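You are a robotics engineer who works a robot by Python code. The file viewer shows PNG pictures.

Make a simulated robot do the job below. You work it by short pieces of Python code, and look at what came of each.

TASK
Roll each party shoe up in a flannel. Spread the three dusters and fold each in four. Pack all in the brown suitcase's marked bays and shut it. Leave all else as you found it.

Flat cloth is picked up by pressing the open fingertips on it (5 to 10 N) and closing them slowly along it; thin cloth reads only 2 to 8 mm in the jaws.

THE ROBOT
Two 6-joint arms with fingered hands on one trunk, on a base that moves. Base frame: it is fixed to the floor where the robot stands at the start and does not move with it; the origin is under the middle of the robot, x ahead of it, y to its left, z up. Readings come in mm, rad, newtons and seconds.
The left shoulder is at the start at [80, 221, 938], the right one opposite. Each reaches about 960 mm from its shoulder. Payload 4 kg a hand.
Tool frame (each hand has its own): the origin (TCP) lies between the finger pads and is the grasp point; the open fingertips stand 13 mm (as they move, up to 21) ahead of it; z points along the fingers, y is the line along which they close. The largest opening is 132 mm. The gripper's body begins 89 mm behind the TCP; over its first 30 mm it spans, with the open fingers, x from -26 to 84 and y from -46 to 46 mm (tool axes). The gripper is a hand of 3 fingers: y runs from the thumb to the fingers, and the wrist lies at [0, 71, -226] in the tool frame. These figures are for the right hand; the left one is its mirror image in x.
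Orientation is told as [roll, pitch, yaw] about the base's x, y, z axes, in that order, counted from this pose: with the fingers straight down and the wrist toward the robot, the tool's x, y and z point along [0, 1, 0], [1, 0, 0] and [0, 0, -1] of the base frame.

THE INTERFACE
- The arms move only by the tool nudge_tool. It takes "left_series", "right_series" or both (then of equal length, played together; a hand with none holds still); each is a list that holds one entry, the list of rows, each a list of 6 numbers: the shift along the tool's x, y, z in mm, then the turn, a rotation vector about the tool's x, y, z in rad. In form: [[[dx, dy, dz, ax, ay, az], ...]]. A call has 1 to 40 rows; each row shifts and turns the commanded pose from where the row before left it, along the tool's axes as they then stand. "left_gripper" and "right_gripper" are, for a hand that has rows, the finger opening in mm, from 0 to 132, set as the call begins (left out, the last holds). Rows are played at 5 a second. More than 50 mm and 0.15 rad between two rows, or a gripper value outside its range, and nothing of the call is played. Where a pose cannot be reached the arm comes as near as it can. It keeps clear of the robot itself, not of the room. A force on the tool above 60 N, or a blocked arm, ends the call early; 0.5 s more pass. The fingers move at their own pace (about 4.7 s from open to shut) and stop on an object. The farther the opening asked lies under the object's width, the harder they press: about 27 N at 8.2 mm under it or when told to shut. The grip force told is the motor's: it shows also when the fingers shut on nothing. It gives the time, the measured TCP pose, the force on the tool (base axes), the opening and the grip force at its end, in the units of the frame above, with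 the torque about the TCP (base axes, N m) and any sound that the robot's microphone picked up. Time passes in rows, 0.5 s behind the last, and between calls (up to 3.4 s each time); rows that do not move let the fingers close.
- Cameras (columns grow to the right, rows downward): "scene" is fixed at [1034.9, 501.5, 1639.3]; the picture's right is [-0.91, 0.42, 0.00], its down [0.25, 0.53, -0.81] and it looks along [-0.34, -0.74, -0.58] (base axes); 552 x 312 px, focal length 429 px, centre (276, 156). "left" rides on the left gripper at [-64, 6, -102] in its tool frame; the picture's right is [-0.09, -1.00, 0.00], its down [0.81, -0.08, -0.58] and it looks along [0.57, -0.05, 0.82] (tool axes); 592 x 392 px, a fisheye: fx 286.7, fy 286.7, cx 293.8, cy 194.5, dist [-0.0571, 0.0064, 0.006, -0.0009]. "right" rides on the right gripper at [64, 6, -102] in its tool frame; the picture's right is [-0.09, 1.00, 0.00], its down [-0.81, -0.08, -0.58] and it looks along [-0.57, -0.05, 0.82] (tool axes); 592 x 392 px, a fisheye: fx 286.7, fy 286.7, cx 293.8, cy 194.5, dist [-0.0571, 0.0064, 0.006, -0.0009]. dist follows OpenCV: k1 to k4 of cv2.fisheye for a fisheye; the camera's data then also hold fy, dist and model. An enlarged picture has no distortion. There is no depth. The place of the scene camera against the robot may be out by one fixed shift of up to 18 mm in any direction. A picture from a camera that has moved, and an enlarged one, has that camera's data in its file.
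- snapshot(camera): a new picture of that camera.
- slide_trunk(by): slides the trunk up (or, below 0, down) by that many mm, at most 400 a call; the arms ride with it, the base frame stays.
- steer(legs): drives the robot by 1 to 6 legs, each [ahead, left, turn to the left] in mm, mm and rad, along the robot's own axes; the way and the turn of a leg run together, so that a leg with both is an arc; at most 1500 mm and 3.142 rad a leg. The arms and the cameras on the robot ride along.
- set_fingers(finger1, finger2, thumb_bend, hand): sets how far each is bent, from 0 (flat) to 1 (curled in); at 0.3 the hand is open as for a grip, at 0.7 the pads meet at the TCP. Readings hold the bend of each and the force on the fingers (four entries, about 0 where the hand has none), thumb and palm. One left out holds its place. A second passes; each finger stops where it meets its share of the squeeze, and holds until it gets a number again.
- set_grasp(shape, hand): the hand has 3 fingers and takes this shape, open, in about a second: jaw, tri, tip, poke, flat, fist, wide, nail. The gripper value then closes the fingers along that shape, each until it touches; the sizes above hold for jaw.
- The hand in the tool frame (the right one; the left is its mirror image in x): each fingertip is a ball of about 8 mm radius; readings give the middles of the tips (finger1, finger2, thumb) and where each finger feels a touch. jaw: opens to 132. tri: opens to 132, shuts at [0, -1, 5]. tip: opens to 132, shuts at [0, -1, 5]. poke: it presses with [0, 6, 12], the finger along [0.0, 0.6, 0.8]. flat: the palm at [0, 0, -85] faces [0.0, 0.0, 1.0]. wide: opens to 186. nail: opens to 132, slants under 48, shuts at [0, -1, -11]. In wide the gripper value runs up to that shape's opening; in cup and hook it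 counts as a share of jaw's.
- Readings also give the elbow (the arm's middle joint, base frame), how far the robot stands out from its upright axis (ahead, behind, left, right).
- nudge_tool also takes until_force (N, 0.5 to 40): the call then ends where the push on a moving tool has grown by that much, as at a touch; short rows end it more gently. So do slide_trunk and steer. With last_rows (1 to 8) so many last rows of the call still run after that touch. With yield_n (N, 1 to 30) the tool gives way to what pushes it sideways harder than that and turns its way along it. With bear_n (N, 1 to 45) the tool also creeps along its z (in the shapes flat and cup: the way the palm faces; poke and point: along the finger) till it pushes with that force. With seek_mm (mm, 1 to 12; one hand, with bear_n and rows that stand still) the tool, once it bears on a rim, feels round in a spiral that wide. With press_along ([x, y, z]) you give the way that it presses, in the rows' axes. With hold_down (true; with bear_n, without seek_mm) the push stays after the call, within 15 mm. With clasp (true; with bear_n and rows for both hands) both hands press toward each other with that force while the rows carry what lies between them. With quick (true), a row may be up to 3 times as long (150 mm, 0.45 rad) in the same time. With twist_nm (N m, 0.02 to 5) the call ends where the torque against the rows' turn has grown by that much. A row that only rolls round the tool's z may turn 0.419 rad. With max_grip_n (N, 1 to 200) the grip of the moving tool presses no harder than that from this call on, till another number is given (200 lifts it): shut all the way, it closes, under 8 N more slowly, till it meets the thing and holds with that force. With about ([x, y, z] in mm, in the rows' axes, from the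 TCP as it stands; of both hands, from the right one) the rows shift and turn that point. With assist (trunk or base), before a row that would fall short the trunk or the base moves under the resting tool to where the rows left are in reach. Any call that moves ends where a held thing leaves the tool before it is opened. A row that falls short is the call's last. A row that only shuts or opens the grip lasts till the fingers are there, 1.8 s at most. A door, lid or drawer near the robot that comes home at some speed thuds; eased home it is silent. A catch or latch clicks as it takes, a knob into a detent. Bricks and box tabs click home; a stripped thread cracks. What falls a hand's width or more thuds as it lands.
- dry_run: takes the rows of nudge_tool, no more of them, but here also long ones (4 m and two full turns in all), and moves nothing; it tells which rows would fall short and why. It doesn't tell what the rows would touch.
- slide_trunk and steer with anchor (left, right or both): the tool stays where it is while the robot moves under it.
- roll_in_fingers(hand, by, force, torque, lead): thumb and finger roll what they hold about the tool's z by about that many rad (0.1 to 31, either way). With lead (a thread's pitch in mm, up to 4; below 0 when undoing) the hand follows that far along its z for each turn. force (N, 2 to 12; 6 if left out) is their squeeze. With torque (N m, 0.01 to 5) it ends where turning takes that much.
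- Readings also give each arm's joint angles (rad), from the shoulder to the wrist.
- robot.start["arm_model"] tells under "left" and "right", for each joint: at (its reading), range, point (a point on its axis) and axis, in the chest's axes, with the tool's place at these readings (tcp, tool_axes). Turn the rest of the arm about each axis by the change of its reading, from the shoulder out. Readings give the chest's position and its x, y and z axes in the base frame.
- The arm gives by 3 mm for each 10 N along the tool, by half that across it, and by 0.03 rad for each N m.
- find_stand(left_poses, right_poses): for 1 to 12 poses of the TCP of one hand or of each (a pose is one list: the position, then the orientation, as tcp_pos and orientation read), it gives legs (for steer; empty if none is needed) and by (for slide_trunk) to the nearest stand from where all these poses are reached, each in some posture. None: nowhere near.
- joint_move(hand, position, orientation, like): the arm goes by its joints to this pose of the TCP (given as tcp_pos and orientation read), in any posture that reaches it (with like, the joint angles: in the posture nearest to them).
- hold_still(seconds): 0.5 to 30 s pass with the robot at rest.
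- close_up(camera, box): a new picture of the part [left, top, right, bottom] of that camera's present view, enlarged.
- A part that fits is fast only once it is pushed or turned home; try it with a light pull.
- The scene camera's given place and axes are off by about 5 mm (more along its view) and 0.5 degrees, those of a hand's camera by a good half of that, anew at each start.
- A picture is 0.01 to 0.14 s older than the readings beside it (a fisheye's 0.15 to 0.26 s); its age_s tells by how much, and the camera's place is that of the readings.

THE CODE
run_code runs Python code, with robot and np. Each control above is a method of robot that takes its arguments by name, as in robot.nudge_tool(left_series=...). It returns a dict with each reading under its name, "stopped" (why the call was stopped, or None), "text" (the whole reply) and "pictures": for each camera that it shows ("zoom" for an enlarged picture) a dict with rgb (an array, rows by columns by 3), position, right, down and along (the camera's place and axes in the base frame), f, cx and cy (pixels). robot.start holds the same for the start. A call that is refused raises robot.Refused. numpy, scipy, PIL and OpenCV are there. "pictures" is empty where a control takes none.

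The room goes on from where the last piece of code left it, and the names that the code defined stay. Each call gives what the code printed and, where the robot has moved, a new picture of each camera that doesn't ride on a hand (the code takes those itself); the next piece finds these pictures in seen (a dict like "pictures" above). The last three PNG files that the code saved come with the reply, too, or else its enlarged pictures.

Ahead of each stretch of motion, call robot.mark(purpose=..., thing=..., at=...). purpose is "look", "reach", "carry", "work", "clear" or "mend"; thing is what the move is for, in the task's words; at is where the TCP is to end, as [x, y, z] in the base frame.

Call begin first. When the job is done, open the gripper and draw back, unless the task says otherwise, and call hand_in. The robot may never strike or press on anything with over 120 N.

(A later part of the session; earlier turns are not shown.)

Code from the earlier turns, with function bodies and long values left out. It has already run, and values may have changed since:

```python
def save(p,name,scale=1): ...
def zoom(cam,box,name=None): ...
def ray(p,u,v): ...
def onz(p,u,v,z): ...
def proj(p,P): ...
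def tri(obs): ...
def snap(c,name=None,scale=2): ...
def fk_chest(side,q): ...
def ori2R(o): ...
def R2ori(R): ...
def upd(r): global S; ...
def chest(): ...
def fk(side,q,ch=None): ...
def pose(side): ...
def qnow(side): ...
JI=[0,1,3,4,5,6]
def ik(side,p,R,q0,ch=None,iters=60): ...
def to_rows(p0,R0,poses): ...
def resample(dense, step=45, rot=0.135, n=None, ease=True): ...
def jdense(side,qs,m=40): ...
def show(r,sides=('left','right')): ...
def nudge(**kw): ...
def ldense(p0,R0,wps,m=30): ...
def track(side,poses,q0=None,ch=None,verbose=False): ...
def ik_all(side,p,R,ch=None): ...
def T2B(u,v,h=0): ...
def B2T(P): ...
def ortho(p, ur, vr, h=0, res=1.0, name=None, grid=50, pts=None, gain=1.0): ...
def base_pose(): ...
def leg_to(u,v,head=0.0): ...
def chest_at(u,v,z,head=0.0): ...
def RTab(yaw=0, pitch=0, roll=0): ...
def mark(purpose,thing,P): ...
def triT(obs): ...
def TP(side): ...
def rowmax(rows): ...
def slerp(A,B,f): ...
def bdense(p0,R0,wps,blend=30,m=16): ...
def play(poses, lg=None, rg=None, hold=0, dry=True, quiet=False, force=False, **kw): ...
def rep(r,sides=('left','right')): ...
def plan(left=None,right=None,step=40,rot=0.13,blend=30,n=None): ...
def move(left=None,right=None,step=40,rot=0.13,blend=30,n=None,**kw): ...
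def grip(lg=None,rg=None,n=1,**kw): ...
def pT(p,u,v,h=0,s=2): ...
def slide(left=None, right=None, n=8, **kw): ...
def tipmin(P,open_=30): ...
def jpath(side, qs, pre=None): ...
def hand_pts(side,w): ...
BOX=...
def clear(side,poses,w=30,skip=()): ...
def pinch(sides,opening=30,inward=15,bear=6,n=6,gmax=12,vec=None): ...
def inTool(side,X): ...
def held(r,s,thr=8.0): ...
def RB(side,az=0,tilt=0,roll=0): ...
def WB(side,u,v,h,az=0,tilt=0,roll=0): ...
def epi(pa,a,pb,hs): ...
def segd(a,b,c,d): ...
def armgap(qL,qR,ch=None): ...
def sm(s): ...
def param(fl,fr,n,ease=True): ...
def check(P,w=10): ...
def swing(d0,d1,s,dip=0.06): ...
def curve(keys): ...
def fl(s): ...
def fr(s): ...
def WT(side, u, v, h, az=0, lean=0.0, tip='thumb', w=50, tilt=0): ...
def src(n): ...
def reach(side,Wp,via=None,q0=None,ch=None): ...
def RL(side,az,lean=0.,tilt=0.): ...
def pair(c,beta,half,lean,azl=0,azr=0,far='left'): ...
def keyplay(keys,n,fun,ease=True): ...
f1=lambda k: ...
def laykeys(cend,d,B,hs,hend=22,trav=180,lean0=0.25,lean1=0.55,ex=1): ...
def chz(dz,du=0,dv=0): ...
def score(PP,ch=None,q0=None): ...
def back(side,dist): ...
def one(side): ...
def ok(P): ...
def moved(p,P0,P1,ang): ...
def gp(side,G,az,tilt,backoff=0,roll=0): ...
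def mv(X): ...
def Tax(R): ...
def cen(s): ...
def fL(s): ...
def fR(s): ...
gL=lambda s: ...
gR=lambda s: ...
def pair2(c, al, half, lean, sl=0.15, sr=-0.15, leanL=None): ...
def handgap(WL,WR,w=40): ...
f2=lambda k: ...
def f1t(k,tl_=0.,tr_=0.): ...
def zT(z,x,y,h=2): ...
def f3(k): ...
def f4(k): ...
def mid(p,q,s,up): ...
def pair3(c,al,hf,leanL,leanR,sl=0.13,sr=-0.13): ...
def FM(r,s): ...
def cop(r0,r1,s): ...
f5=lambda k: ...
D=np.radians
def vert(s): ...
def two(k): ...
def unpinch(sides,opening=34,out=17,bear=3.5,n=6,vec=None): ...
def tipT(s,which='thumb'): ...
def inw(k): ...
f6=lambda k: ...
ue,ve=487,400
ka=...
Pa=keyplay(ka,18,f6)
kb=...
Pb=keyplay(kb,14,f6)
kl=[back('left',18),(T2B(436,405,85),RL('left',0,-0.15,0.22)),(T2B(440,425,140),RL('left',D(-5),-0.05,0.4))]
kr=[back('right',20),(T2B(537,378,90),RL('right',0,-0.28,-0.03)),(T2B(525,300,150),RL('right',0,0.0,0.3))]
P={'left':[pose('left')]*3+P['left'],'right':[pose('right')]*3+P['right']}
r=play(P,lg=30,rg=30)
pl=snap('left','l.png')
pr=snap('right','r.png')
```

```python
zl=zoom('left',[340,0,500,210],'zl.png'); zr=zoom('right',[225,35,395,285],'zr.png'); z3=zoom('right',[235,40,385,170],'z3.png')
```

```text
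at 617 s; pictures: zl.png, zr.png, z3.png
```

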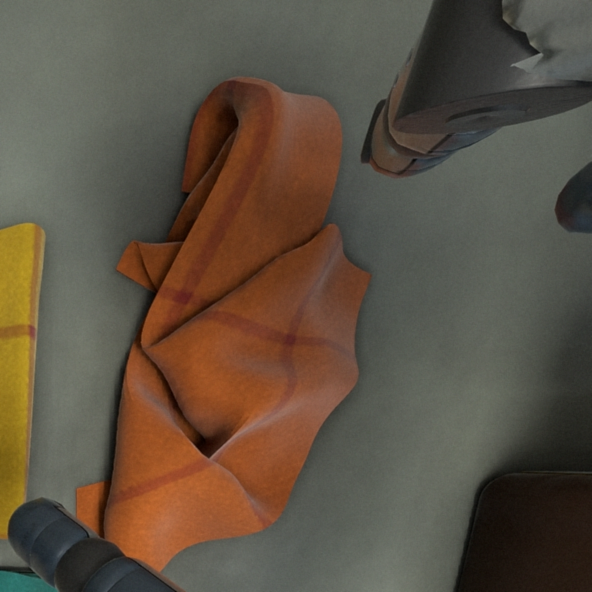

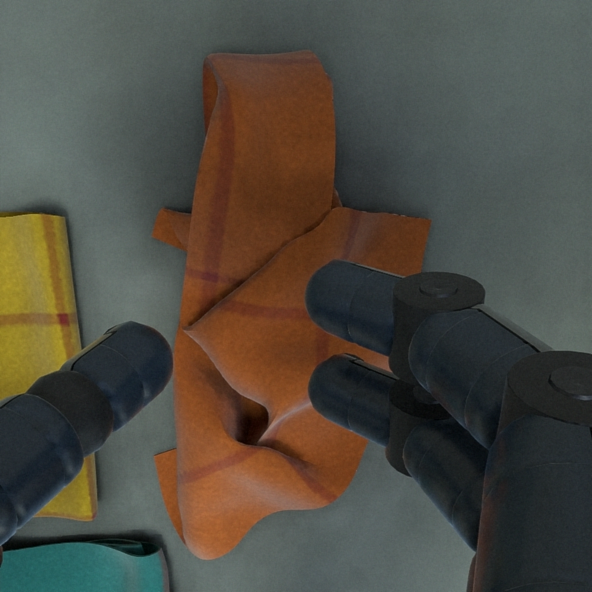

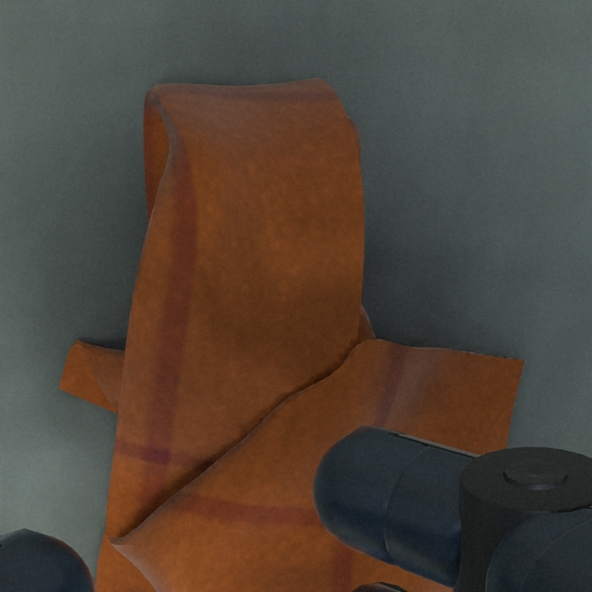

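```python
for nm,a,b in [('P',(371,277),(431,219)),('s end far',(340,247),(358,212)),('peak',(330,226),(335,207)),('Q',(77,487),(155,453)),('c stripe end',(272,524),(335,500)),('pleat tip',(143,347),(187,330)),('small',(116,268),(151,236)),('fold pt',(212,458),(260,443)),('stripe fold',(112,500),(180,478))]:
    print(nm,triT([(zl,*a),(zr,*b)]))
print(zT(zr,431,219,2),zT(zr,421,270,2),zT(zr,395,215,2),zT(zl,358,378,2),zT(zl,357,360,2),zT(zr,155,453,2),zT(zr,176,450,2),zT(zr,165,500,2),zT(zr,185,545,2))
ortho(pr,(370,660),(160,400),h=4,res=0.35,name='o1.png',gain=1.3); ortho(pl,(370,600),(160,400),h=4,res=0.35,name='o2.png',gain=1.3);
```

```text
P (array([543.6, 226.5,  -1.1]), array([0.9, 0.9]))
s end far (array([549. , 260.8,  22.4]), array([0.6, 0.6]))
peak (array([552.7, 271.5,  31.2]), array([0.5, 0.5]))
Q (array([442.2, 364.4,  -0.7]), array([0.7, 0.7]))
c stripe end (array([426.5, 278.1,  31.1]), array([1.1, 1.1]))
pleat tip (array([507.8, 338.8,  14.1]), array([2.3, 2.3]))
small (array([547.8, 350.9,  -0.1]), array([0.9, 0.9]))
fold pt (array([457.1, 309.6,  30.9]), array([1.2, 1.2]))
stripe fold (array([436.4, 350.2,  16.9]), array([1.3, 1.3]))
[543.  226.7   2. ] [521.5 231.1   2. ] [546.1 242.2   2. ] [497.2 227.8   2. ] [505.7 229.7   2. ] [442.8 363.4   2. ] [443.6 352.6   2. ] [416.3 362.    2. ] [389.  355.2   2. ]
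at 617 s; pictures: o1.png, o2.png
```

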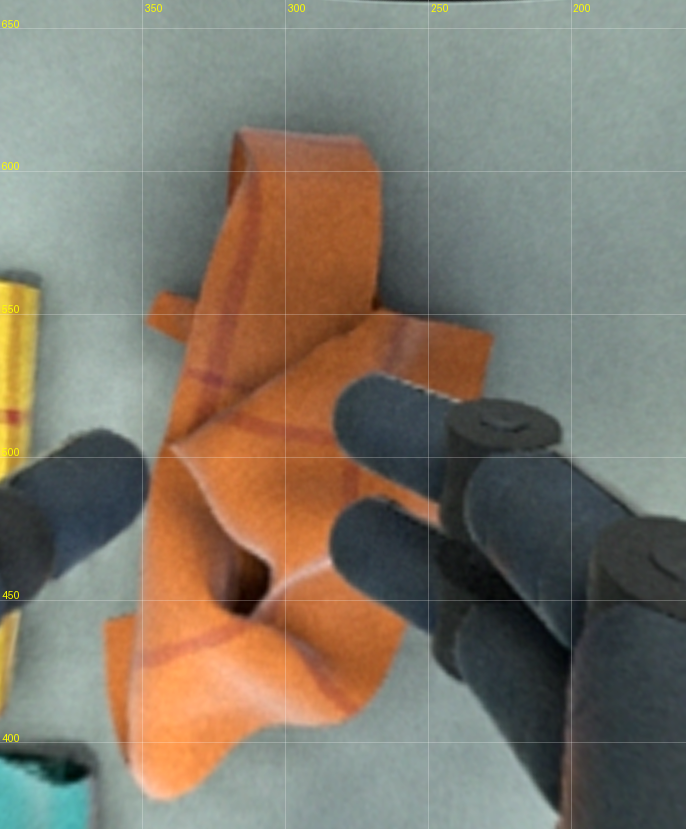

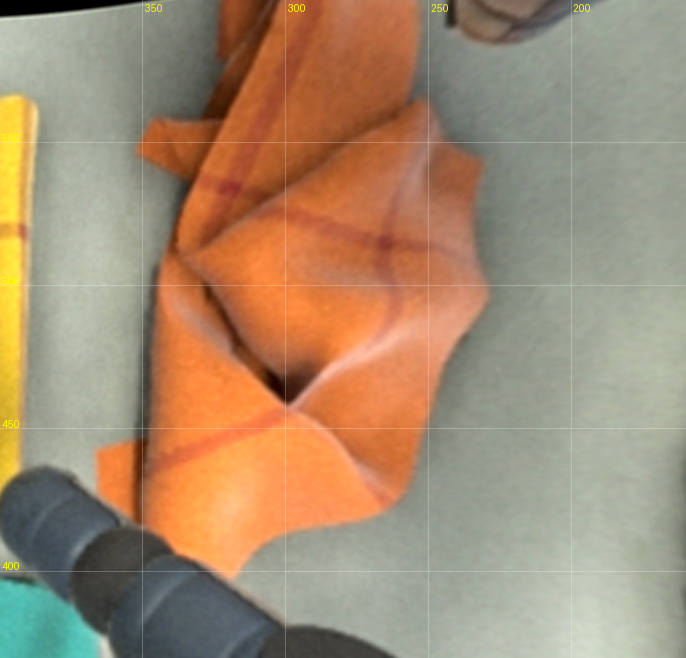

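```python
def armclear(side,q,ch=None,keys=('lid','wallS','wallL','wallR','wallF','wallB'),rad=55):
    p,_,L=fk(side,q,ch); X=B2T(np.array([L[1]+(L[3]-L[1])*t for t in np.linspace(0,1,8)]+[L[3]+(L[5]-L[3])*t for t in np.linspace(0,1,12)])); o={}
    for k in keys:
        b=np.array(BOX[k],float); d=np.linalg.norm(np.maximum(np.maximum(b[:,0]-X,X-b[:,1]),0),axis=1).min()-rad
        if d<60: o[k]=round(float(d))
    return o
WP=(T2B(518,253,16),RL('right',D(74),0.03,0.05))
WQ=(T2B(412,340,16),RL('left',D(-87),0.0,0.1))
WPup=(T2B(400,240,215),RL('right',D(45),0.15,0.3))
print(clear('right',[WP,WPup],34),handgap(WQ,WPup,30))
for dv in (0,-60,-120,-180):
    for dz in (0,30,60):
        ch=chz(dz,0,dv); q,e=ik('right',*WP,qnow('right'),ch,200)
        print(dv,dz,'P',round(e),q[JI].round(2),armclear('right',q,ch))
    for dz in (100,150,200):
        ch=chz(dz,0,dv); q,e=ik('left',*WQ,qnow('left'),ch,200); q2,e2=ik('right',*WPup,qnow('right'),ch,200)
        print('   ',dv,dz,'Q',round(e),q[JI].round(2),'up',round(e2),q2[JI].round(2),armclear('right',q2,ch),armgap(q,q2,ch).min())
```

```text
{'lid': (1.6, 1)} 60.4
0 0 P 82 [ 0.24  0.81  0.75  0.07 -2.01  0.04] {'lid': 27}
0 30 P 30 [ 0.24  0.84  0.58  0.07 -2.01  0.03] {'lid': 27}
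0 60 P 1 [ 0.24  0.98  0.21  0.06 -1.85  0.01] {'lid': 27}
    0 100 Q 69 [-0.72  0.86  0.43  0.5  -1.73  0.69] up 224 [ 0.52  0.37  1.86  0.76 -2.01  0.73] {'lid': 20} 228.0
    0 150 Q 93 [-0.72  0.8   0.43  0.48 -1.67  0.66] up 172 [ 0.49  0.31  1.76  0.62 -2.01  0.58] {'lid': 11} 234.0
    0 200 Q 119 [-0.72  0.75  0.43  0.47 -1.62  0.64] up 117 [ 0.48  0.27  1.64  0.53 -2.01  0.46] {'lid': 7} 232.0
-60 0 P 99 [ 0.15  0.75  0.86  0.15 -2.01  0.17] {'lid': 26}
-60 30 P 53 [ 0.15  0.77  0.72  0.14 -2.01  0.15] {'lid': 27}
-60 60 P 0 [ 0.15  0.82  0.52  0.13 -2.    0.12] {'lid': 27}
    -60 100 Q 39 [-0.65  0.83  0.43  0.48 -1.75  0.62] up 199 [ 0.39  0.31  1.93  0.8  -2.01  0.87] {'lid': 13} 181.0
    -60 150 Q 63 [-0.65  0.78  0.43  0.46 -1.69  0.59] up 149 [ 0.37  0.25  1.83  0.67 -2.01  0.72] {'lid': 8} 189.0
    -60 200 Q 91 [-0.65  0.72  0.43  0.45 -1.64  0.57] up 98 [ 0.36  0.2   1.71  0.58 -2.01  0.6 ] {'lid': 6} 192.0
-120 0 P 100 [ 0.06  0.72  0.91  0.23 -2.01  0.29] {'lid': 25}
-120 30 P 57 [ 0.06  0.74  0.78  0.21 -2.01  0.26] {'lid': 27}
-120 60 P 8 [ 0.06  0.78  0.61  0.2  -2.01  0.23] {'lid': 27}
    -120 100 Q 9 [-0.57  0.98  0.08  0.45 -1.61  0.47] up 167 [ 0.25  0.27  1.97  0.82 -2.01  1.  ] {'lid': 7} 139.0
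    -120 150 Q 35 [-0.57  0.71  0.52  0.44 -1.75  0.54] up 120 [ 0.23  0.2   1.88  0.7  -2.01  0.85] {'lid': 6} 153.0
    -120 200 Q 63 [-0.57  0.68  0.48  0.43 -1.67  0.51] up 72 [ 0.22  0.16  1.76  0.62 -2.01  0.74] {'lid': 5} 159.0
-180 0 P 89 [-0.04  0.72  0.91  0.3  -2.01  0.41] {'lid': 19}
-180 30 P 47 [-0.04  0.74  0.78  0.28 -2.01  0.38] {'lid': 20}
-180 60 P 0 [-0.04  0.78  0.61  0.26 -2.01  0.34] {'lid': 20}
    -180 100 Q 0 [-0.48  0.69  0.64  0.43 -1.89  0.52] up 132 [ 0.1   0.24  1.99  0.81 -2.01  1.11] {'lid': 4} 120.0
    -180 150 Q 13 [-0.48  0.92  0.03  0.4  -1.54  0.36] up 87 [ 0.09  0.18  1.89  0.71 -2.01  0.98] {'lid': 4} 126.0
    -180 200 Q 47 [-0.48  0.82  0.14  0.39 -1.53  0.36] up 42 [ 0.08  0.14  1.79  0.64 -2.01  0.87] {'lid': 5} 135.0
at 617 s; pictures: none, as the robot has not moved
```

```python
BOX['lid']=((430,520),(-318,144),(100,460))
for azd,tl in ((62,0.05),(62,0.12),(55,0.05),(55,0.12),(48,0.05)):
    WP=(T2B(517,254,16),RL('right',D(azd),0.03,tl))
    for dv,dz in ((-100,50),(-150,50),(-150,65)):
        ch=chz(dz,0,dv); q,e=ik('right',*WP,qnow('right'),ch,200)
        print(azd,tl,dv,dz,'P',round(e),q[JI].round(2),armclear('right',q,ch,rad=45),clear('right',[WP],34))
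```

```text
62 0.05 -100 50 P 20 [ 0.11  0.73  0.73  0.31 -2.01  0.43] {'lid': 30} {}
62 0.05 -150 50 P 14 [ 0.02  0.71  0.76  0.36 -2.01  0.52] {'lid': 26} {}
62 0.05 -150 65 P 0 [ 0.02  0.73  0.68  0.35 -1.99  0.49] {'lid': 26} {}
62 0.12 -100 50 P 21 [ 0.13  0.7   0.77  0.35 -2.01  0.39] {'lid': 16} {'lid': (11.4, 0)}
62 0.12 -150 50 P 15 [ 0.05  0.68  0.81  0.4  -2.01  0.48] {'lid': 13} {'lid': (11.4, 0)}
62 0.12 -150 65 P 0 [ 0.05  0.7   0.74  0.39 -1.99  0.46] {'lid': 13} {'lid': (11.4, 0)}
55 0.05 -100 50 P 12 [ 0.12  0.71  0.77  0.38 -2.01  0.55] {'lid': 24} {'lid': (19.1, 0)}
55 0.05 -150 50 P 5 [ 0.03  0.69  0.8   0.42 -2.01  0.64] {'lid': 21} {'lid': (19.1, 0)}
55 0.05 -150 65 P 0 [ 0.03  0.71  0.73  0.41 -1.97  0.61] {'lid': 21} {'lid': (19.1, 0)}
55 0.12 -100 50 P 13 [ 0.14  0.67  0.83  0.42 -2.01  0.51] {'lid': 10} {'lid': (3.3, 0)}
55 0.12 -150 50 P 5 [ 0.06  0.65  0.86  0.46 -2.01  0.61] {'lid': 8} {'lid': (3.3, 0)}
55 0.12 -150 65 P 0 [ 0.06  0.67  0.8   0.45 -1.97  0.58] {'lid': 8} {'lid': (3.3, 0)}
48 0.05 -100 50 P 2 [ 0.13  0.68  0.81  0.44 -2.01  0.67] {'lid': 18} {'lid': (11.4, 0)}
48 0.05 -150 50 P 0 [ 0.04  0.66  0.85  0.48 -1.99  0.76] {'lid': 15} {'lid': (11.4, 0)}
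48 0.05 -150 65 P 0 [ 0.04  0.68  0.78  0.47 -1.94  0.73] {'lid': 15} {'lid': (11.4, 0)}
at 617 s; pictures: none, as the robot has not moved
```

```python
WP=(T2B(513,253.5,16),RL('right',D(74),0.03,0.02))
for dz in (70,80,90):
    ch=chz(dz,0,-150); q,e=ik('right',*WP,qnow('right'),ch,200); print(dz,round(e),q[JI].round(2),armclear('right',q,ch,rad=45))
for dv in (-50,-100,-150):
    ch=chz(0,0,dv); q,e=ik('right',*pose('right'),qnow('right'),ch,200); print(dv,round(e),q[JI].round(2),armclear('right',q,ch,rad=45))
mark('reach','orange duster',WP[0])
r=upd(robot.slide_trunk(by=78,anchor='both'))
leg=leg_to(-122,450); print(leg)
r=upd(robot.steer(legs=[leg],anchor='both')); rep(r); print(base_pose(),B2T(chest()[0]))
```

```text
70 0 [-0.    0.77  0.59  0.21 -2.    0.3 ] {'lid': 42}
80 0 [-0.    0.8   0.51  0.2  -1.94  0.29] {'lid': 42}
90 0 [-0.    0.84  0.39  0.2  -1.87  0.27] {'lid': 42}
-50 0 [ 0.19  0.47  1.69  0.79 -1.9   1.64] {'lid': 44}
-100 0 [ 0.09  0.46  1.71  0.75 -1.85  1.71] {'lid': 44}
-150 0 [-0.01  0.45  1.72  0.71 -1.8   1.78] {'lid': 44}
[-2.5439998838168214, -148.78123725270015, -0.0005865312658669686]
t 622.4 stopped: None
  left T [438.6 427.1 140.5] yaw,pitch,roll [ 1.48 -0.4   0.02] F_T [ 1.7  0.1 -2. ] w 29.8 gf 0.1 ff [0.0, 0.0, 0.0, 0.0, 0.0] q [-0.42  0.2   1.82  0.5  -1.45  1.84]
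  right T [525.9 304.1 150.7] yaw,pitch,roll [-1.57 -0.3  -0.01] F_T [-0.4 -0.1  0.2] w 29.8 gf 0.0 ff [0.0, 0.0, 0.0, 0.0, 0.1] q [-0.    0.38  1.61  0.7  -1.65  1.65]
(array([455.6, 465.2]), np.float64(-0.14874161340372818)) [-121.787  452.107  599.3  ]
at 622 s; pictures: scene
```

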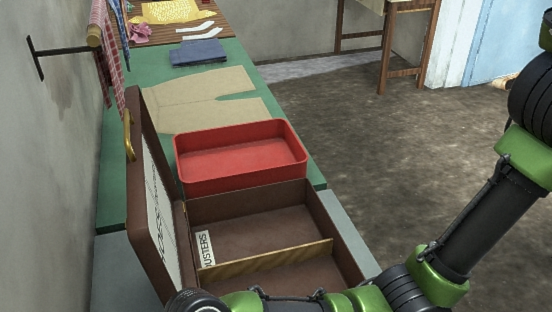

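```python
kr=[(T2B(515,275,105),RL('right',D(40),0.22,0.12)),(T2B(511,254,48),RL('right',D(74),0.14,0.02))]
P=plan(None,kr,step=25,blend=20); check(P,30); Q,_=track('right',P['right'])
print(min(handgap(pose('left'),b,30) for b in P['right']),[armclear('right',q,rad=45) for q in Q[::3]])
r=play(P)
pl=snap('left','l.png'); pr=snap('right','r.png')
```

```text
right ik 39.6 end q [-0.01  0.62  0.96  0.2  -2.01  0.34] {} rowmax [12.405  0.12 ]
right hand would fall short: row 7, 8, 9, 10, 11, 12 (row 7: joint 5 at its end (1 is at the shoulder); short by 5.0 mm and 0.07 rad; the last pose is in reach with the trunk moved by 50.0 mm; with assist the robot looks for a place from which the rows are in reach)
53.9 [{'lid': 44}, {'lid': 44}, {'lid': 49}, {'lid': 47}]
own IK: right short by 40
right hand would fall short: row 7, 8, 9, 10, 11, 12 (row 7: joint 5 at its end (1 is at the shoulder); short by 5.0 mm and 0.07 rad; the last pose is in reach with the trunk moved by 50.0 mm; with assist the robot looks for a place from which the rows are in reach)
right fingertips at the last pose, as now bent (base frame): [[1078.0, 175.0, 826.0], [1068.0, 153.0, 826.0], [1031.0, 184.0, 821.0]]
Traceback (most recent call last):
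  File "code240", line 4, in <module>
    r=play(P)
  File "code23", line 31, in play
    if not force: raise RuntimeError('not in reach')
                  ^^^^^^^^^^^^^^^^^^^^^^^^^^^^^^^^^^
RuntimeError: not in reach
at 622 s; pictures: scene
```

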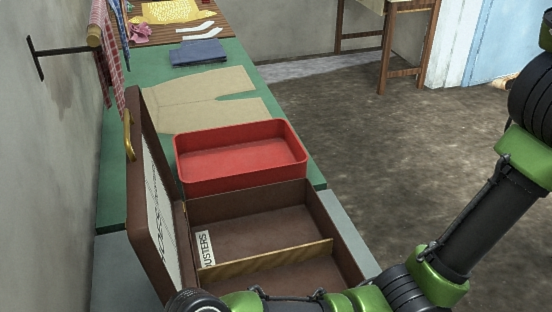

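```python
for h in (100,60,45,30):
    for azd in (45,60,74):
        o=[]
        for ln in (0.03,0.15,0.3,0.45):
            q,e=ik('right',T2B(513,254,h),RL('right',D(azd),ln,0.02),qnow('right'),None,200); o.append((round(e),round(float(q[JI[4]]),2)))
        print(h,azd,o)
```

```text
100 45 [(52, -2.01), (41, -2.01), (21, -2.01), (0, -1.99)]
100 60 [(87, -2.01), (75, -2.01), (50, -2.01), (17, -2.01)]
100 74 [(111, -2.01), (100, -2.01), (71, -2.01), (33, -2.01)]
60 45 [(10, -2.01), (1, -2.01), (0, -1.96), (0, -1.89)]
60 60 [(38, -2.01), (30, -2.01), (8, -2.01), (0, -1.94)]
60 74 [(55, -2.01), (50, -2.01), (26, -2.01), (0, -1.98)]
45 45 [(0, -1.99), (0, -1.97), (0, -1.92), (0, -1.84)]
45 60 [(18, -2.01), (13, -2.01), (0, -1.99), (0, -1.9)]
45 74 [(32, -2.01), (31, -2.01), (9, -2.01), (0, -1.94)]
30 45 [(0, -1.94), (0, -1.92), (0, -1.87), (0, -1.8)]
30 60 [(0, -2.0), (0, -1.99), (0, -1.94), (0, -1.86)]
30 74 [(7, -2.01), (12, -2.01), (0, -1.99), (0, -1.9)]
at 622 s; pictures: none, as the robot has not moved
```

```python
kr=[(T2B(515,278,105),RL('right',D(28),0.3,0.15)),(T2B(511,254,54),RL('right',D(62),0.38,0.03))]
P=plan(None,kr,step=25,blend=20); check(P,30); Q,_=track('right',P['right'])
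print(min(handgap(pose('left'),b,30) for b in P['right']),[armclear('right',q,rad=45) for q in Q[::3]])
r=play(P)
pl=snap('left','l.png'); pr=snap('right','r.png')
```

```text
right ik 0.0 end q [-0.05  0.44  1.28  0.2  -1.98  0.57] {} rowmax [12.532  0.126]
every row is in reach
41.9 [{'lid': 47}, {}, {}, {}]
t 625.0 stopped: None
  right T [510.6 254.5  54. ] yaw,pitch,roll [-0.51 -0.35 -0.16] F_T [-0.7 -0.6  0.3] w 29.8 gf 0.1 ff [0.1, 0.1, 0.0, 0.0, 0.1] q [-0.05  0.43  1.3   0.2  -1.99  0.58]
at 625 s; pictures: scene, l.png, r.png
```

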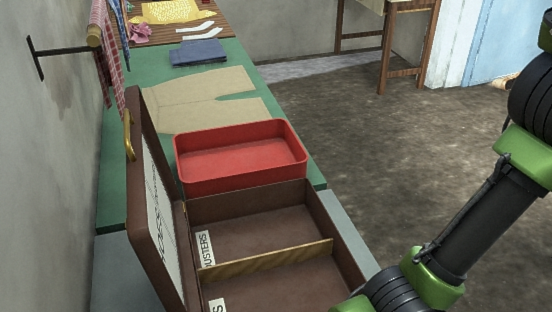

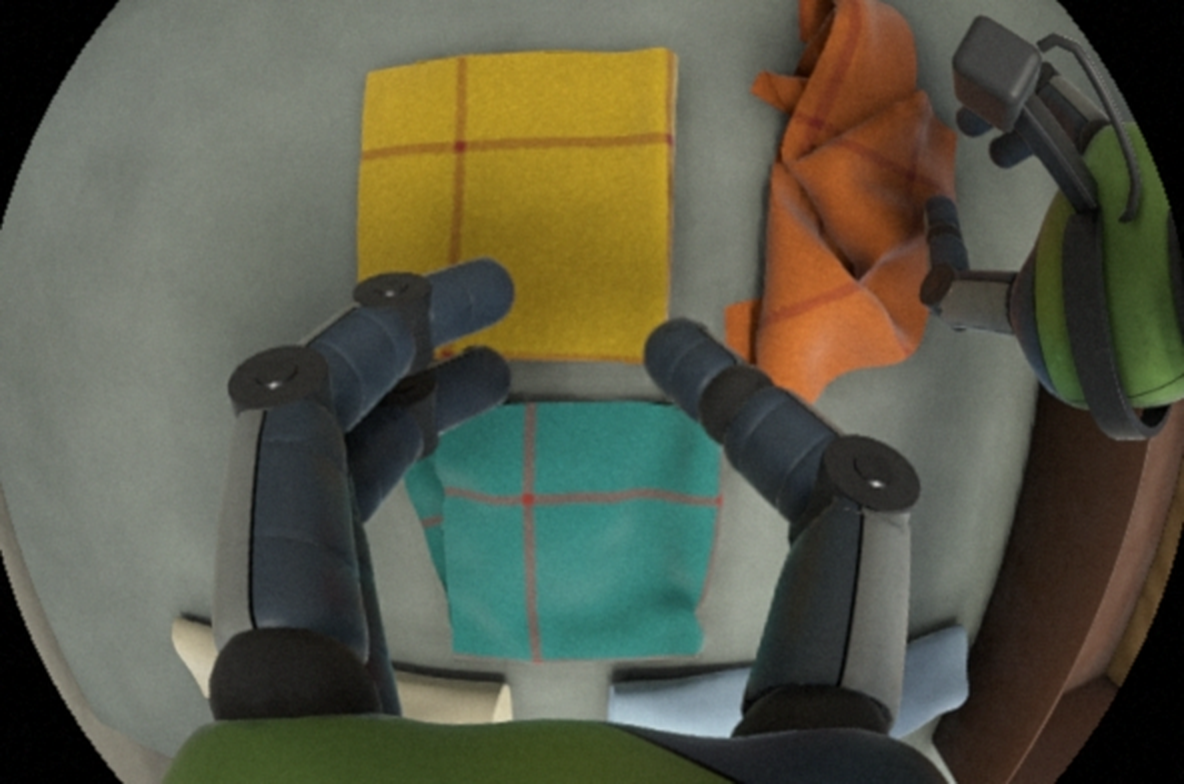

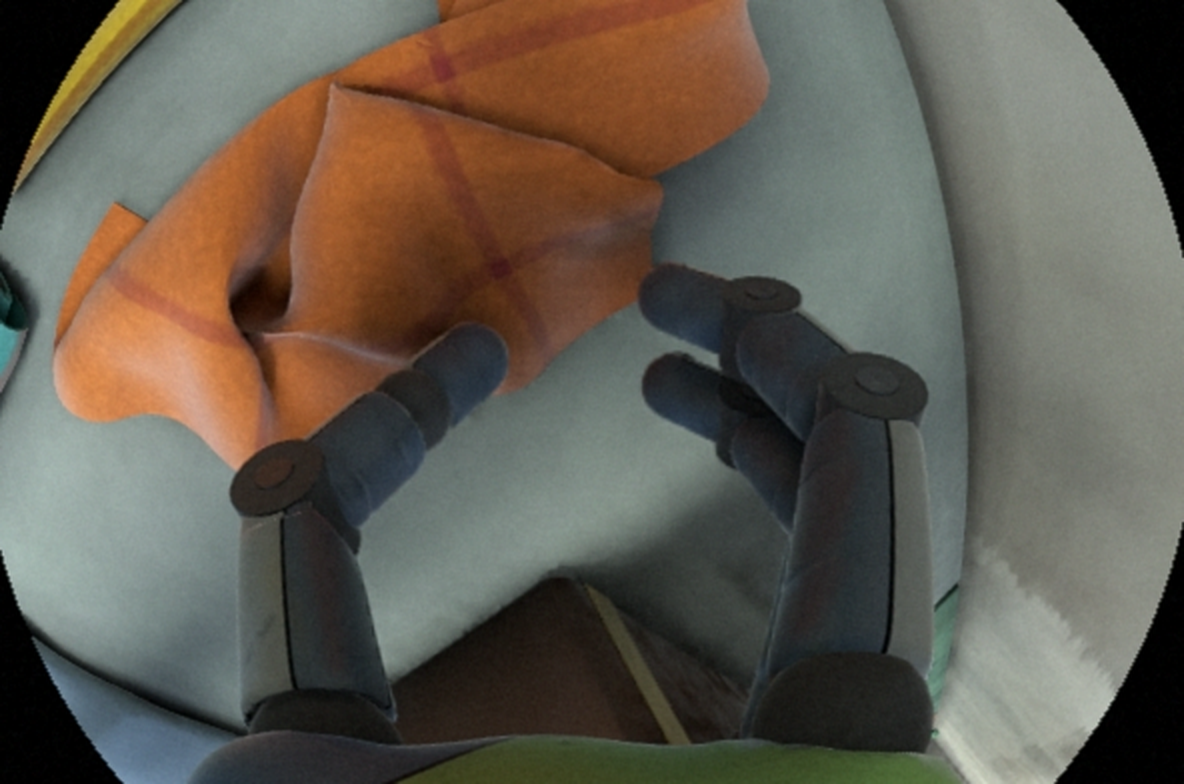

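```python
for nm,a,b in [('dot',(289,340),(501,268)),('s1 end',(357,360),(545,366)),('edge peak',(358,378),(512,392)),('far s end',(340,247),(657,214)),('pleat tip',(143,347),(333,86))]:
    print(nm,triT([(zl,*a),(pr,b[0]/2,b[1]/2)]))
print(pT(pr,640,302,2),pT(pr,600,322,2),pT(pr,662,175,2))
z1=zoom('right',[220,70,360,210],'z1.png')
```

```text
dot (array([509.8, 270.6,  17. ]), array([3.6, 3.6]))
s1 end (array([500.8, 244.1,  25. ]), array([2.5, 2.5]))
edge peak (array([491.5, 251.7,  37. ]), array([2.2, 2.2]))
far s end (array([558.1, 240.2,  -6.1]), array([1.4, 1.4]))
pleat tip (array([508.1, 334.5,   3.5]), array([4.2, 4.2]))
[534.4 222.5   2. ] [520.3 226.1   2. ] [562.2 253.4   2. ]
at 625 s; pictures: z1.png
```

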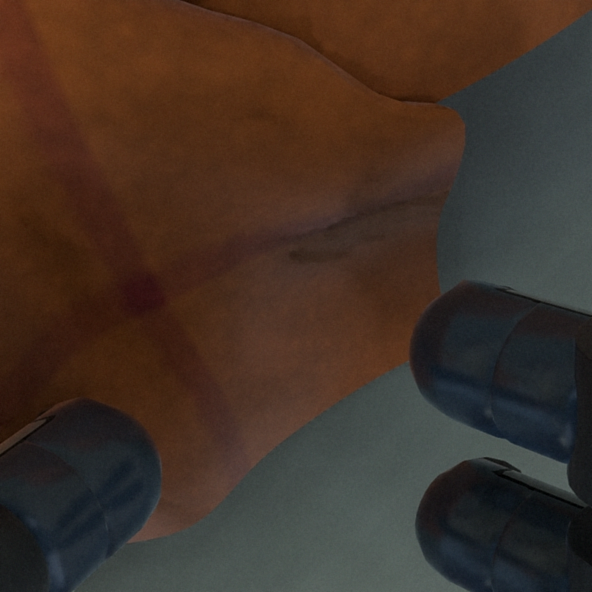

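```python
k=[(T2B(514,253.5,36),RL('right',D(66),0.25,0.03)),(T2B(516,253,24),RL('right',D(70),0.08,0.02)),(T2B(516,253,19),RL('right',D(72),0.02,0.02))]
P=plan(None,k,step=10,rot=0.09,blend=4); check(P,28)
r0=play(P,rg=28,hold=2,until_force=5)
pr=snap('right','r.png'); pl=snap('left','l.png')
```

```text
right ik 1.6 end q [ 0.01  0.84  0.45  0.22 -1.93  0.31] {} rowmax [9.197 0.083]
every row is in reach
t 627.8 stopped: None
  right T [516.4 251.8  18.6] yaw,pitch,roll [-0.31 -0.03  0.01] F_T [0.2 0.3 1.4] w 28.2 gf 0.2 ff [0.1, 0.1, 0.0, 0.1, 0.0] q [ 0.01  0.81  0.52  0.22 -1.96  0.32]
  > left_mean force: [1.48, 0.04, -1.88]
  > right_mean force: [0.14, 0.12, 1.22]
at 628 s; pictures: scene, r.png, l.png
```

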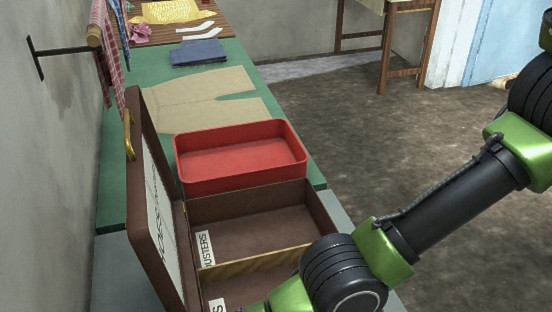

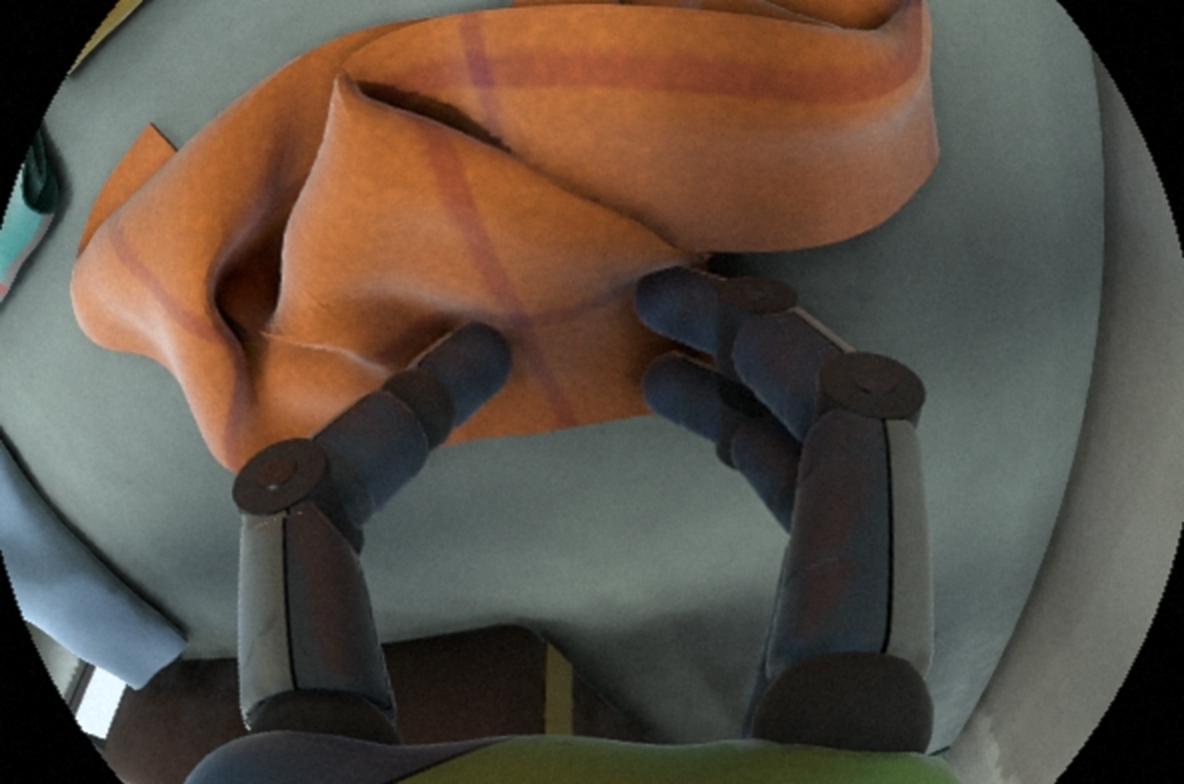

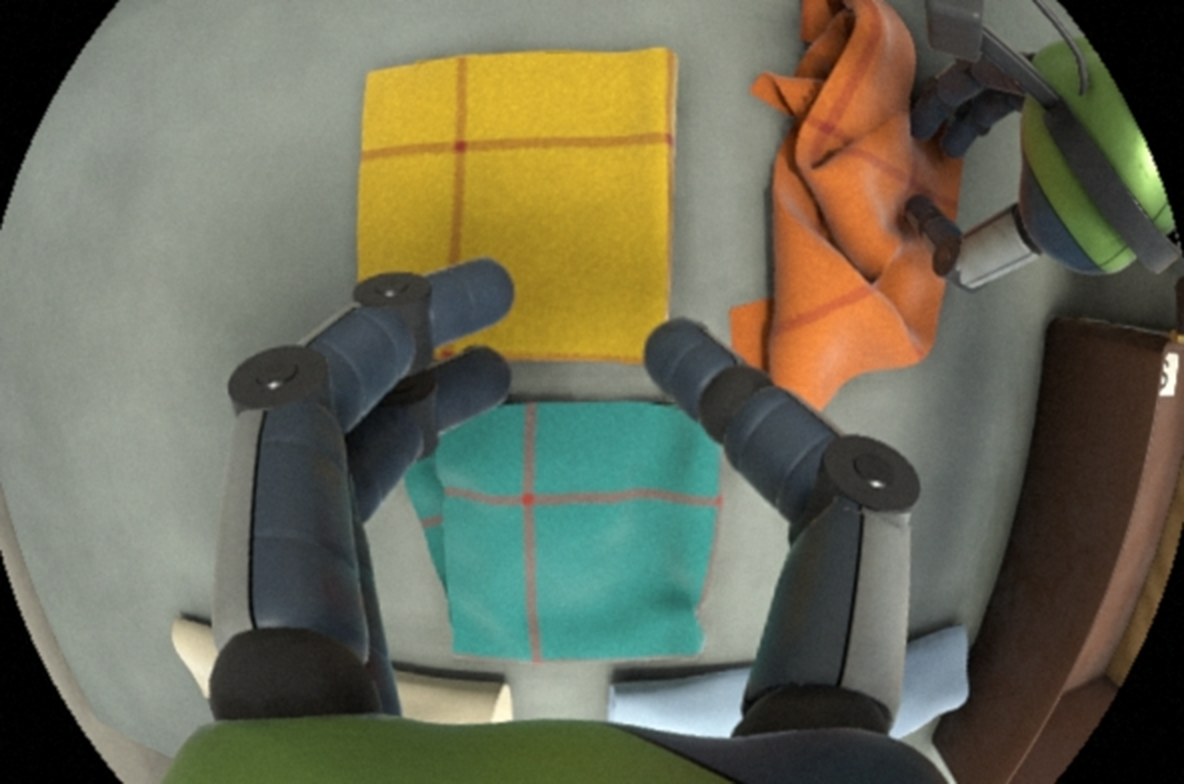

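```python
W=(T2B(521,241.5,18.5),RL('right',D(72),0.03,0.02))
P={'right':[((pose('right')[0]+W[0])/2+[0,0,1.5],W[1]),W]}; check(P,28)
r0=play(P,hold=2)
pr=snap('right','r.png')
```

```text
right ik 0.1 end q [ 0.02  0.87  0.4   0.21 -1.9   0.29] {} rowmax [5.852 0.007]
every row is in reach
t 628.6 stopped: None
  right T [520.6 241.3  18.6] yaw,pitch,roll [-0.31 -0.04  0.02] F_T [0.1 0.  0. ] w 28.1 gf 0.0 ff [0.0, 0.1, 0.0, 0.0, 0.1] q [ 0.03  0.82  0.49  0.21 -1.94  0.29]
  > left_mean force: [1.45, 0.06, -1.87]
  > right_mean force: [-0.11, 0.15, -0.37]
at 629 s; pictures: scene, r.png
```

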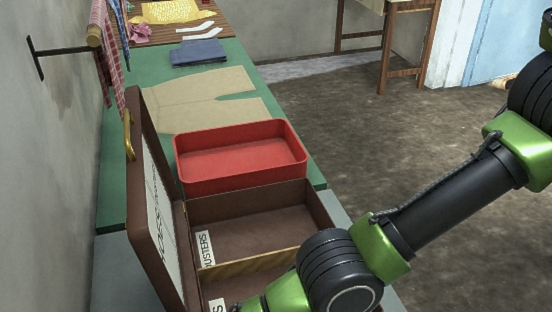

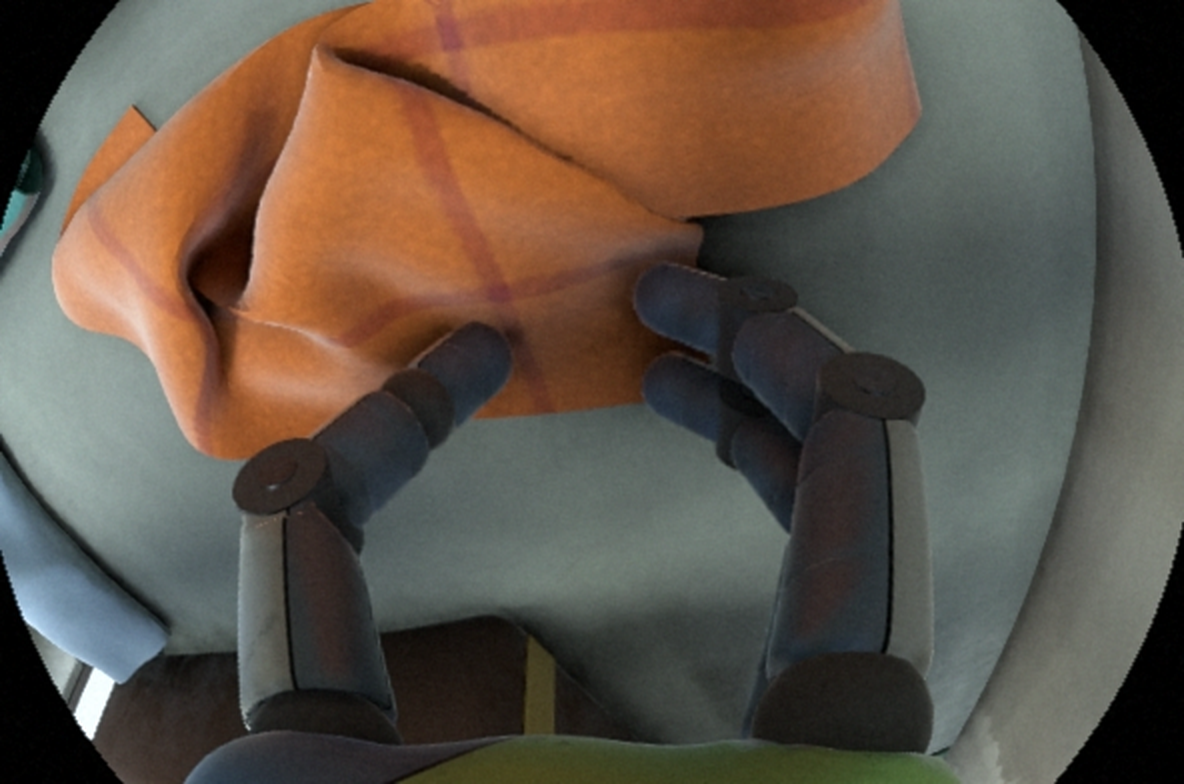

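```python
mark('work','orange duster',pose('right')[0])
r=pinch(['right'],opening=28,inward=6,bear=6.5); print(held(r,'right'))
pr=snap('right','r.png')
```

```text
t 633.5 stopped: None
  right T [517.2 242.9  14.6] yaw,pitch,roll [-0.31 -0.04  0.02] F_T [ 1.3 -1.2  7.3] w 0.0 gf 12.1 ff [0.0, 0.0, 0.0, 0.0, 0.0] q [ 0.02  0.81  0.51  0.22 -1.94  0.29]
  > left_mean force: [1.01, 0.27, -2.06]
  > right_mean force: [1.39, -0.73, 6.85]
  right [[12.1, 5.8, 5.7], [-11.6, 1.0, 3.6], [-0.1, -6.1, 2.5]]
True
at 633 s; pictures: scene, r.png
```

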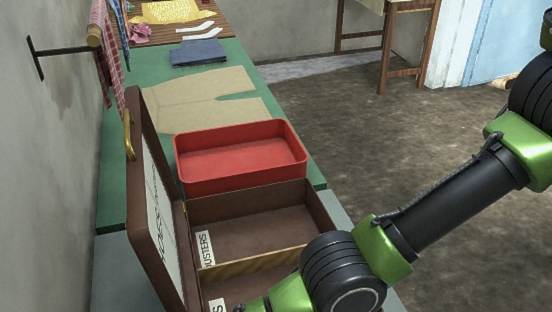

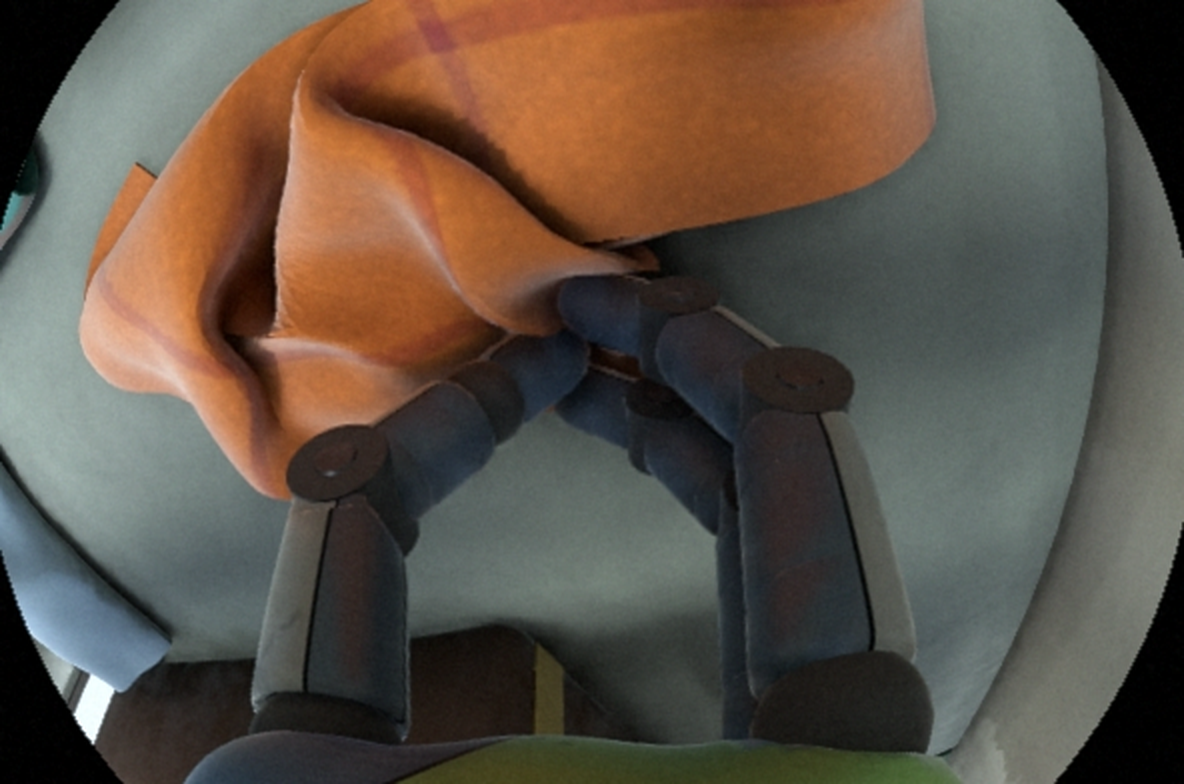

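```python
k=[(T2B(516,243,27),RL('right',D(68),0.2,0.03)),(T2B(500,245,62),RL('right',D(50),0.4,0.1))]
P=plan(None,k,step=14,rot=0.11,blend=6); check(P,5)
r=play(P); print(r['right_fingertips'],held(r,'right'))
pr=snap('right','r.png'); pl=snap('left','l.png')
```

```text
right ik 0.1 end q [-0.02  0.37  1.4   0.27 -1.94  0.74] {} rowmax [11.491  0.108]
every row is in reach
t 635.9 stopped: None
  right T [498.9 245.7  59.2] yaw,pitch,roll [-0.71 -0.36 -0.19] F_T [-0.5 -0.2 -0.1] w 0.0 gf 11.5 ff [0.0, 0.0, 0.0, 0.0, 0.1] q [-0.02  0.36  1.41  0.27 -1.95  0.74]
[[11.8, 4.6, 5.7], [-11.6, 1.0, 3.6], [-0.3, -5.2, 2.7]] True
at 637 s; pictures: scene, r.png, l.png
```

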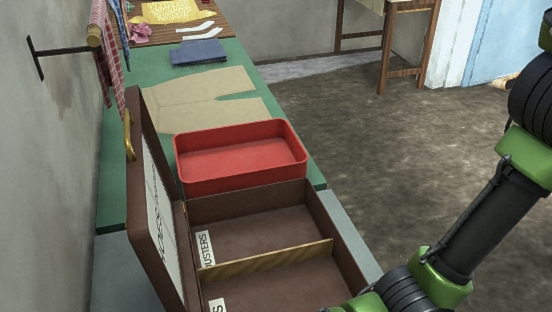

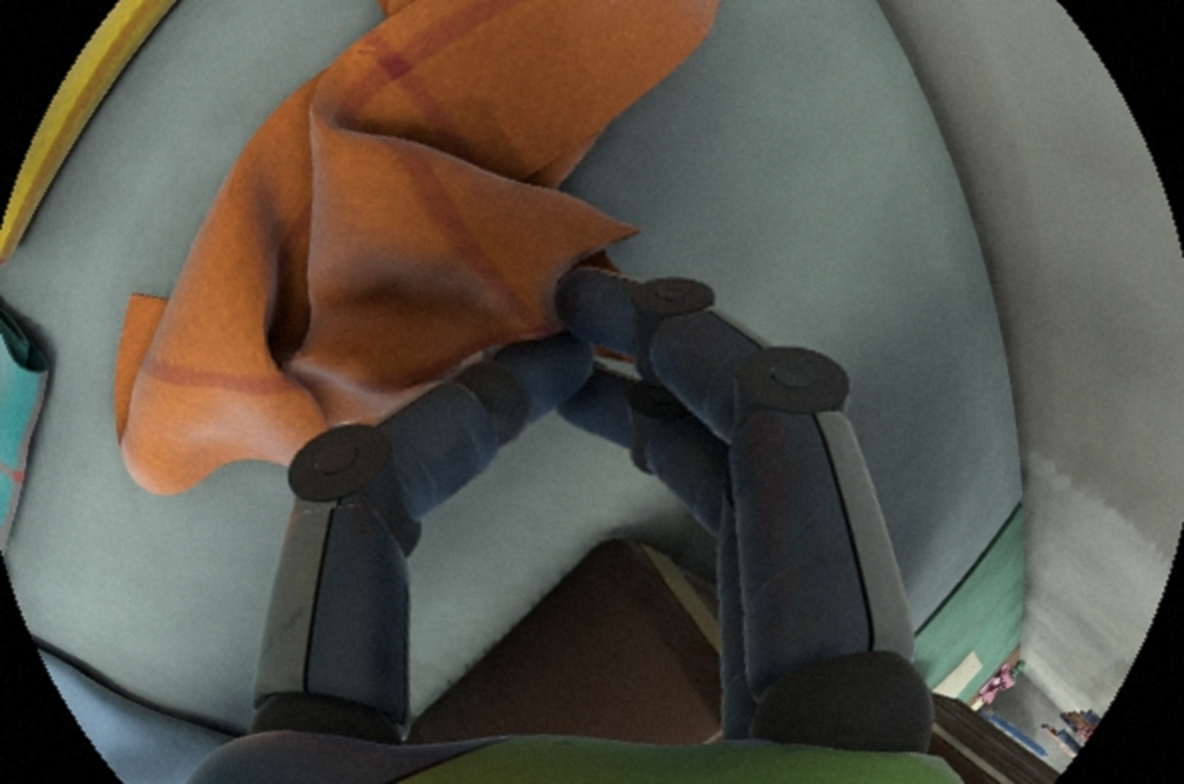

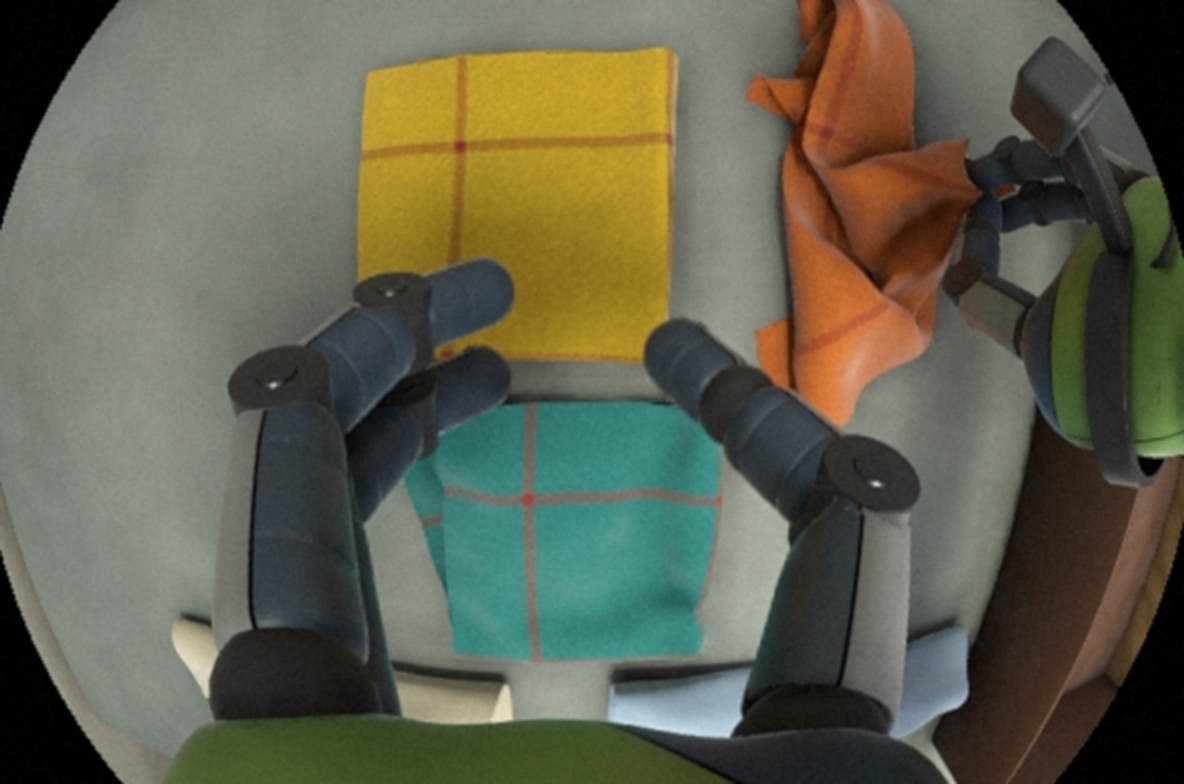

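```python
k=[(T2B(455,248,115),RL('right',D(28),0.33,0.25)),(T2B(385,232,180),RL('right',D(10),0.15,0.45))]
P=plan(None,k,step=20,rot=0.11,blend=20); check(P,5); Q,_=track('right',P['right'])
print(min(handgap(pose('left'),b,30) for b in P['right']),[armclear('right',q,rad=45) for q in Q[::3]])
mark('work','orange duster',k[-1][0])
r=play(P); print(r['right_fingertips'],held(r,'right'))
pr=snap('right','r.png'); pl=snap('left','l.png')
```

```text
right ik 0.0 end q [ 0.16  0.01  2.17  0.71 -1.91  1.38] {} rowmax [18.628  0.097]
every row is in reach
51.0 [{'lid': 51}, {'lid': 39}, {'lid': 53}, {}]
t 642.9 stopped: None
  right T [384.9 232.1 180.2] yaw,pitch,roll [-1.38 -0.47 -0.07] F_T [-0.5 -0.2 -0.7] w 0.0 gf 11.6 ff [0.0, 0.1, 0.1, 0.0, 0.0] q [ 0.16  0.01  2.18  0.7  -1.91  1.38]
[[11.8, 4.6, 5.7], [-11.8, 1.9, 4.3], [0.2, -4.5, 3.0]] True
at 643 s; pictures: scene, r.png, l.png
```

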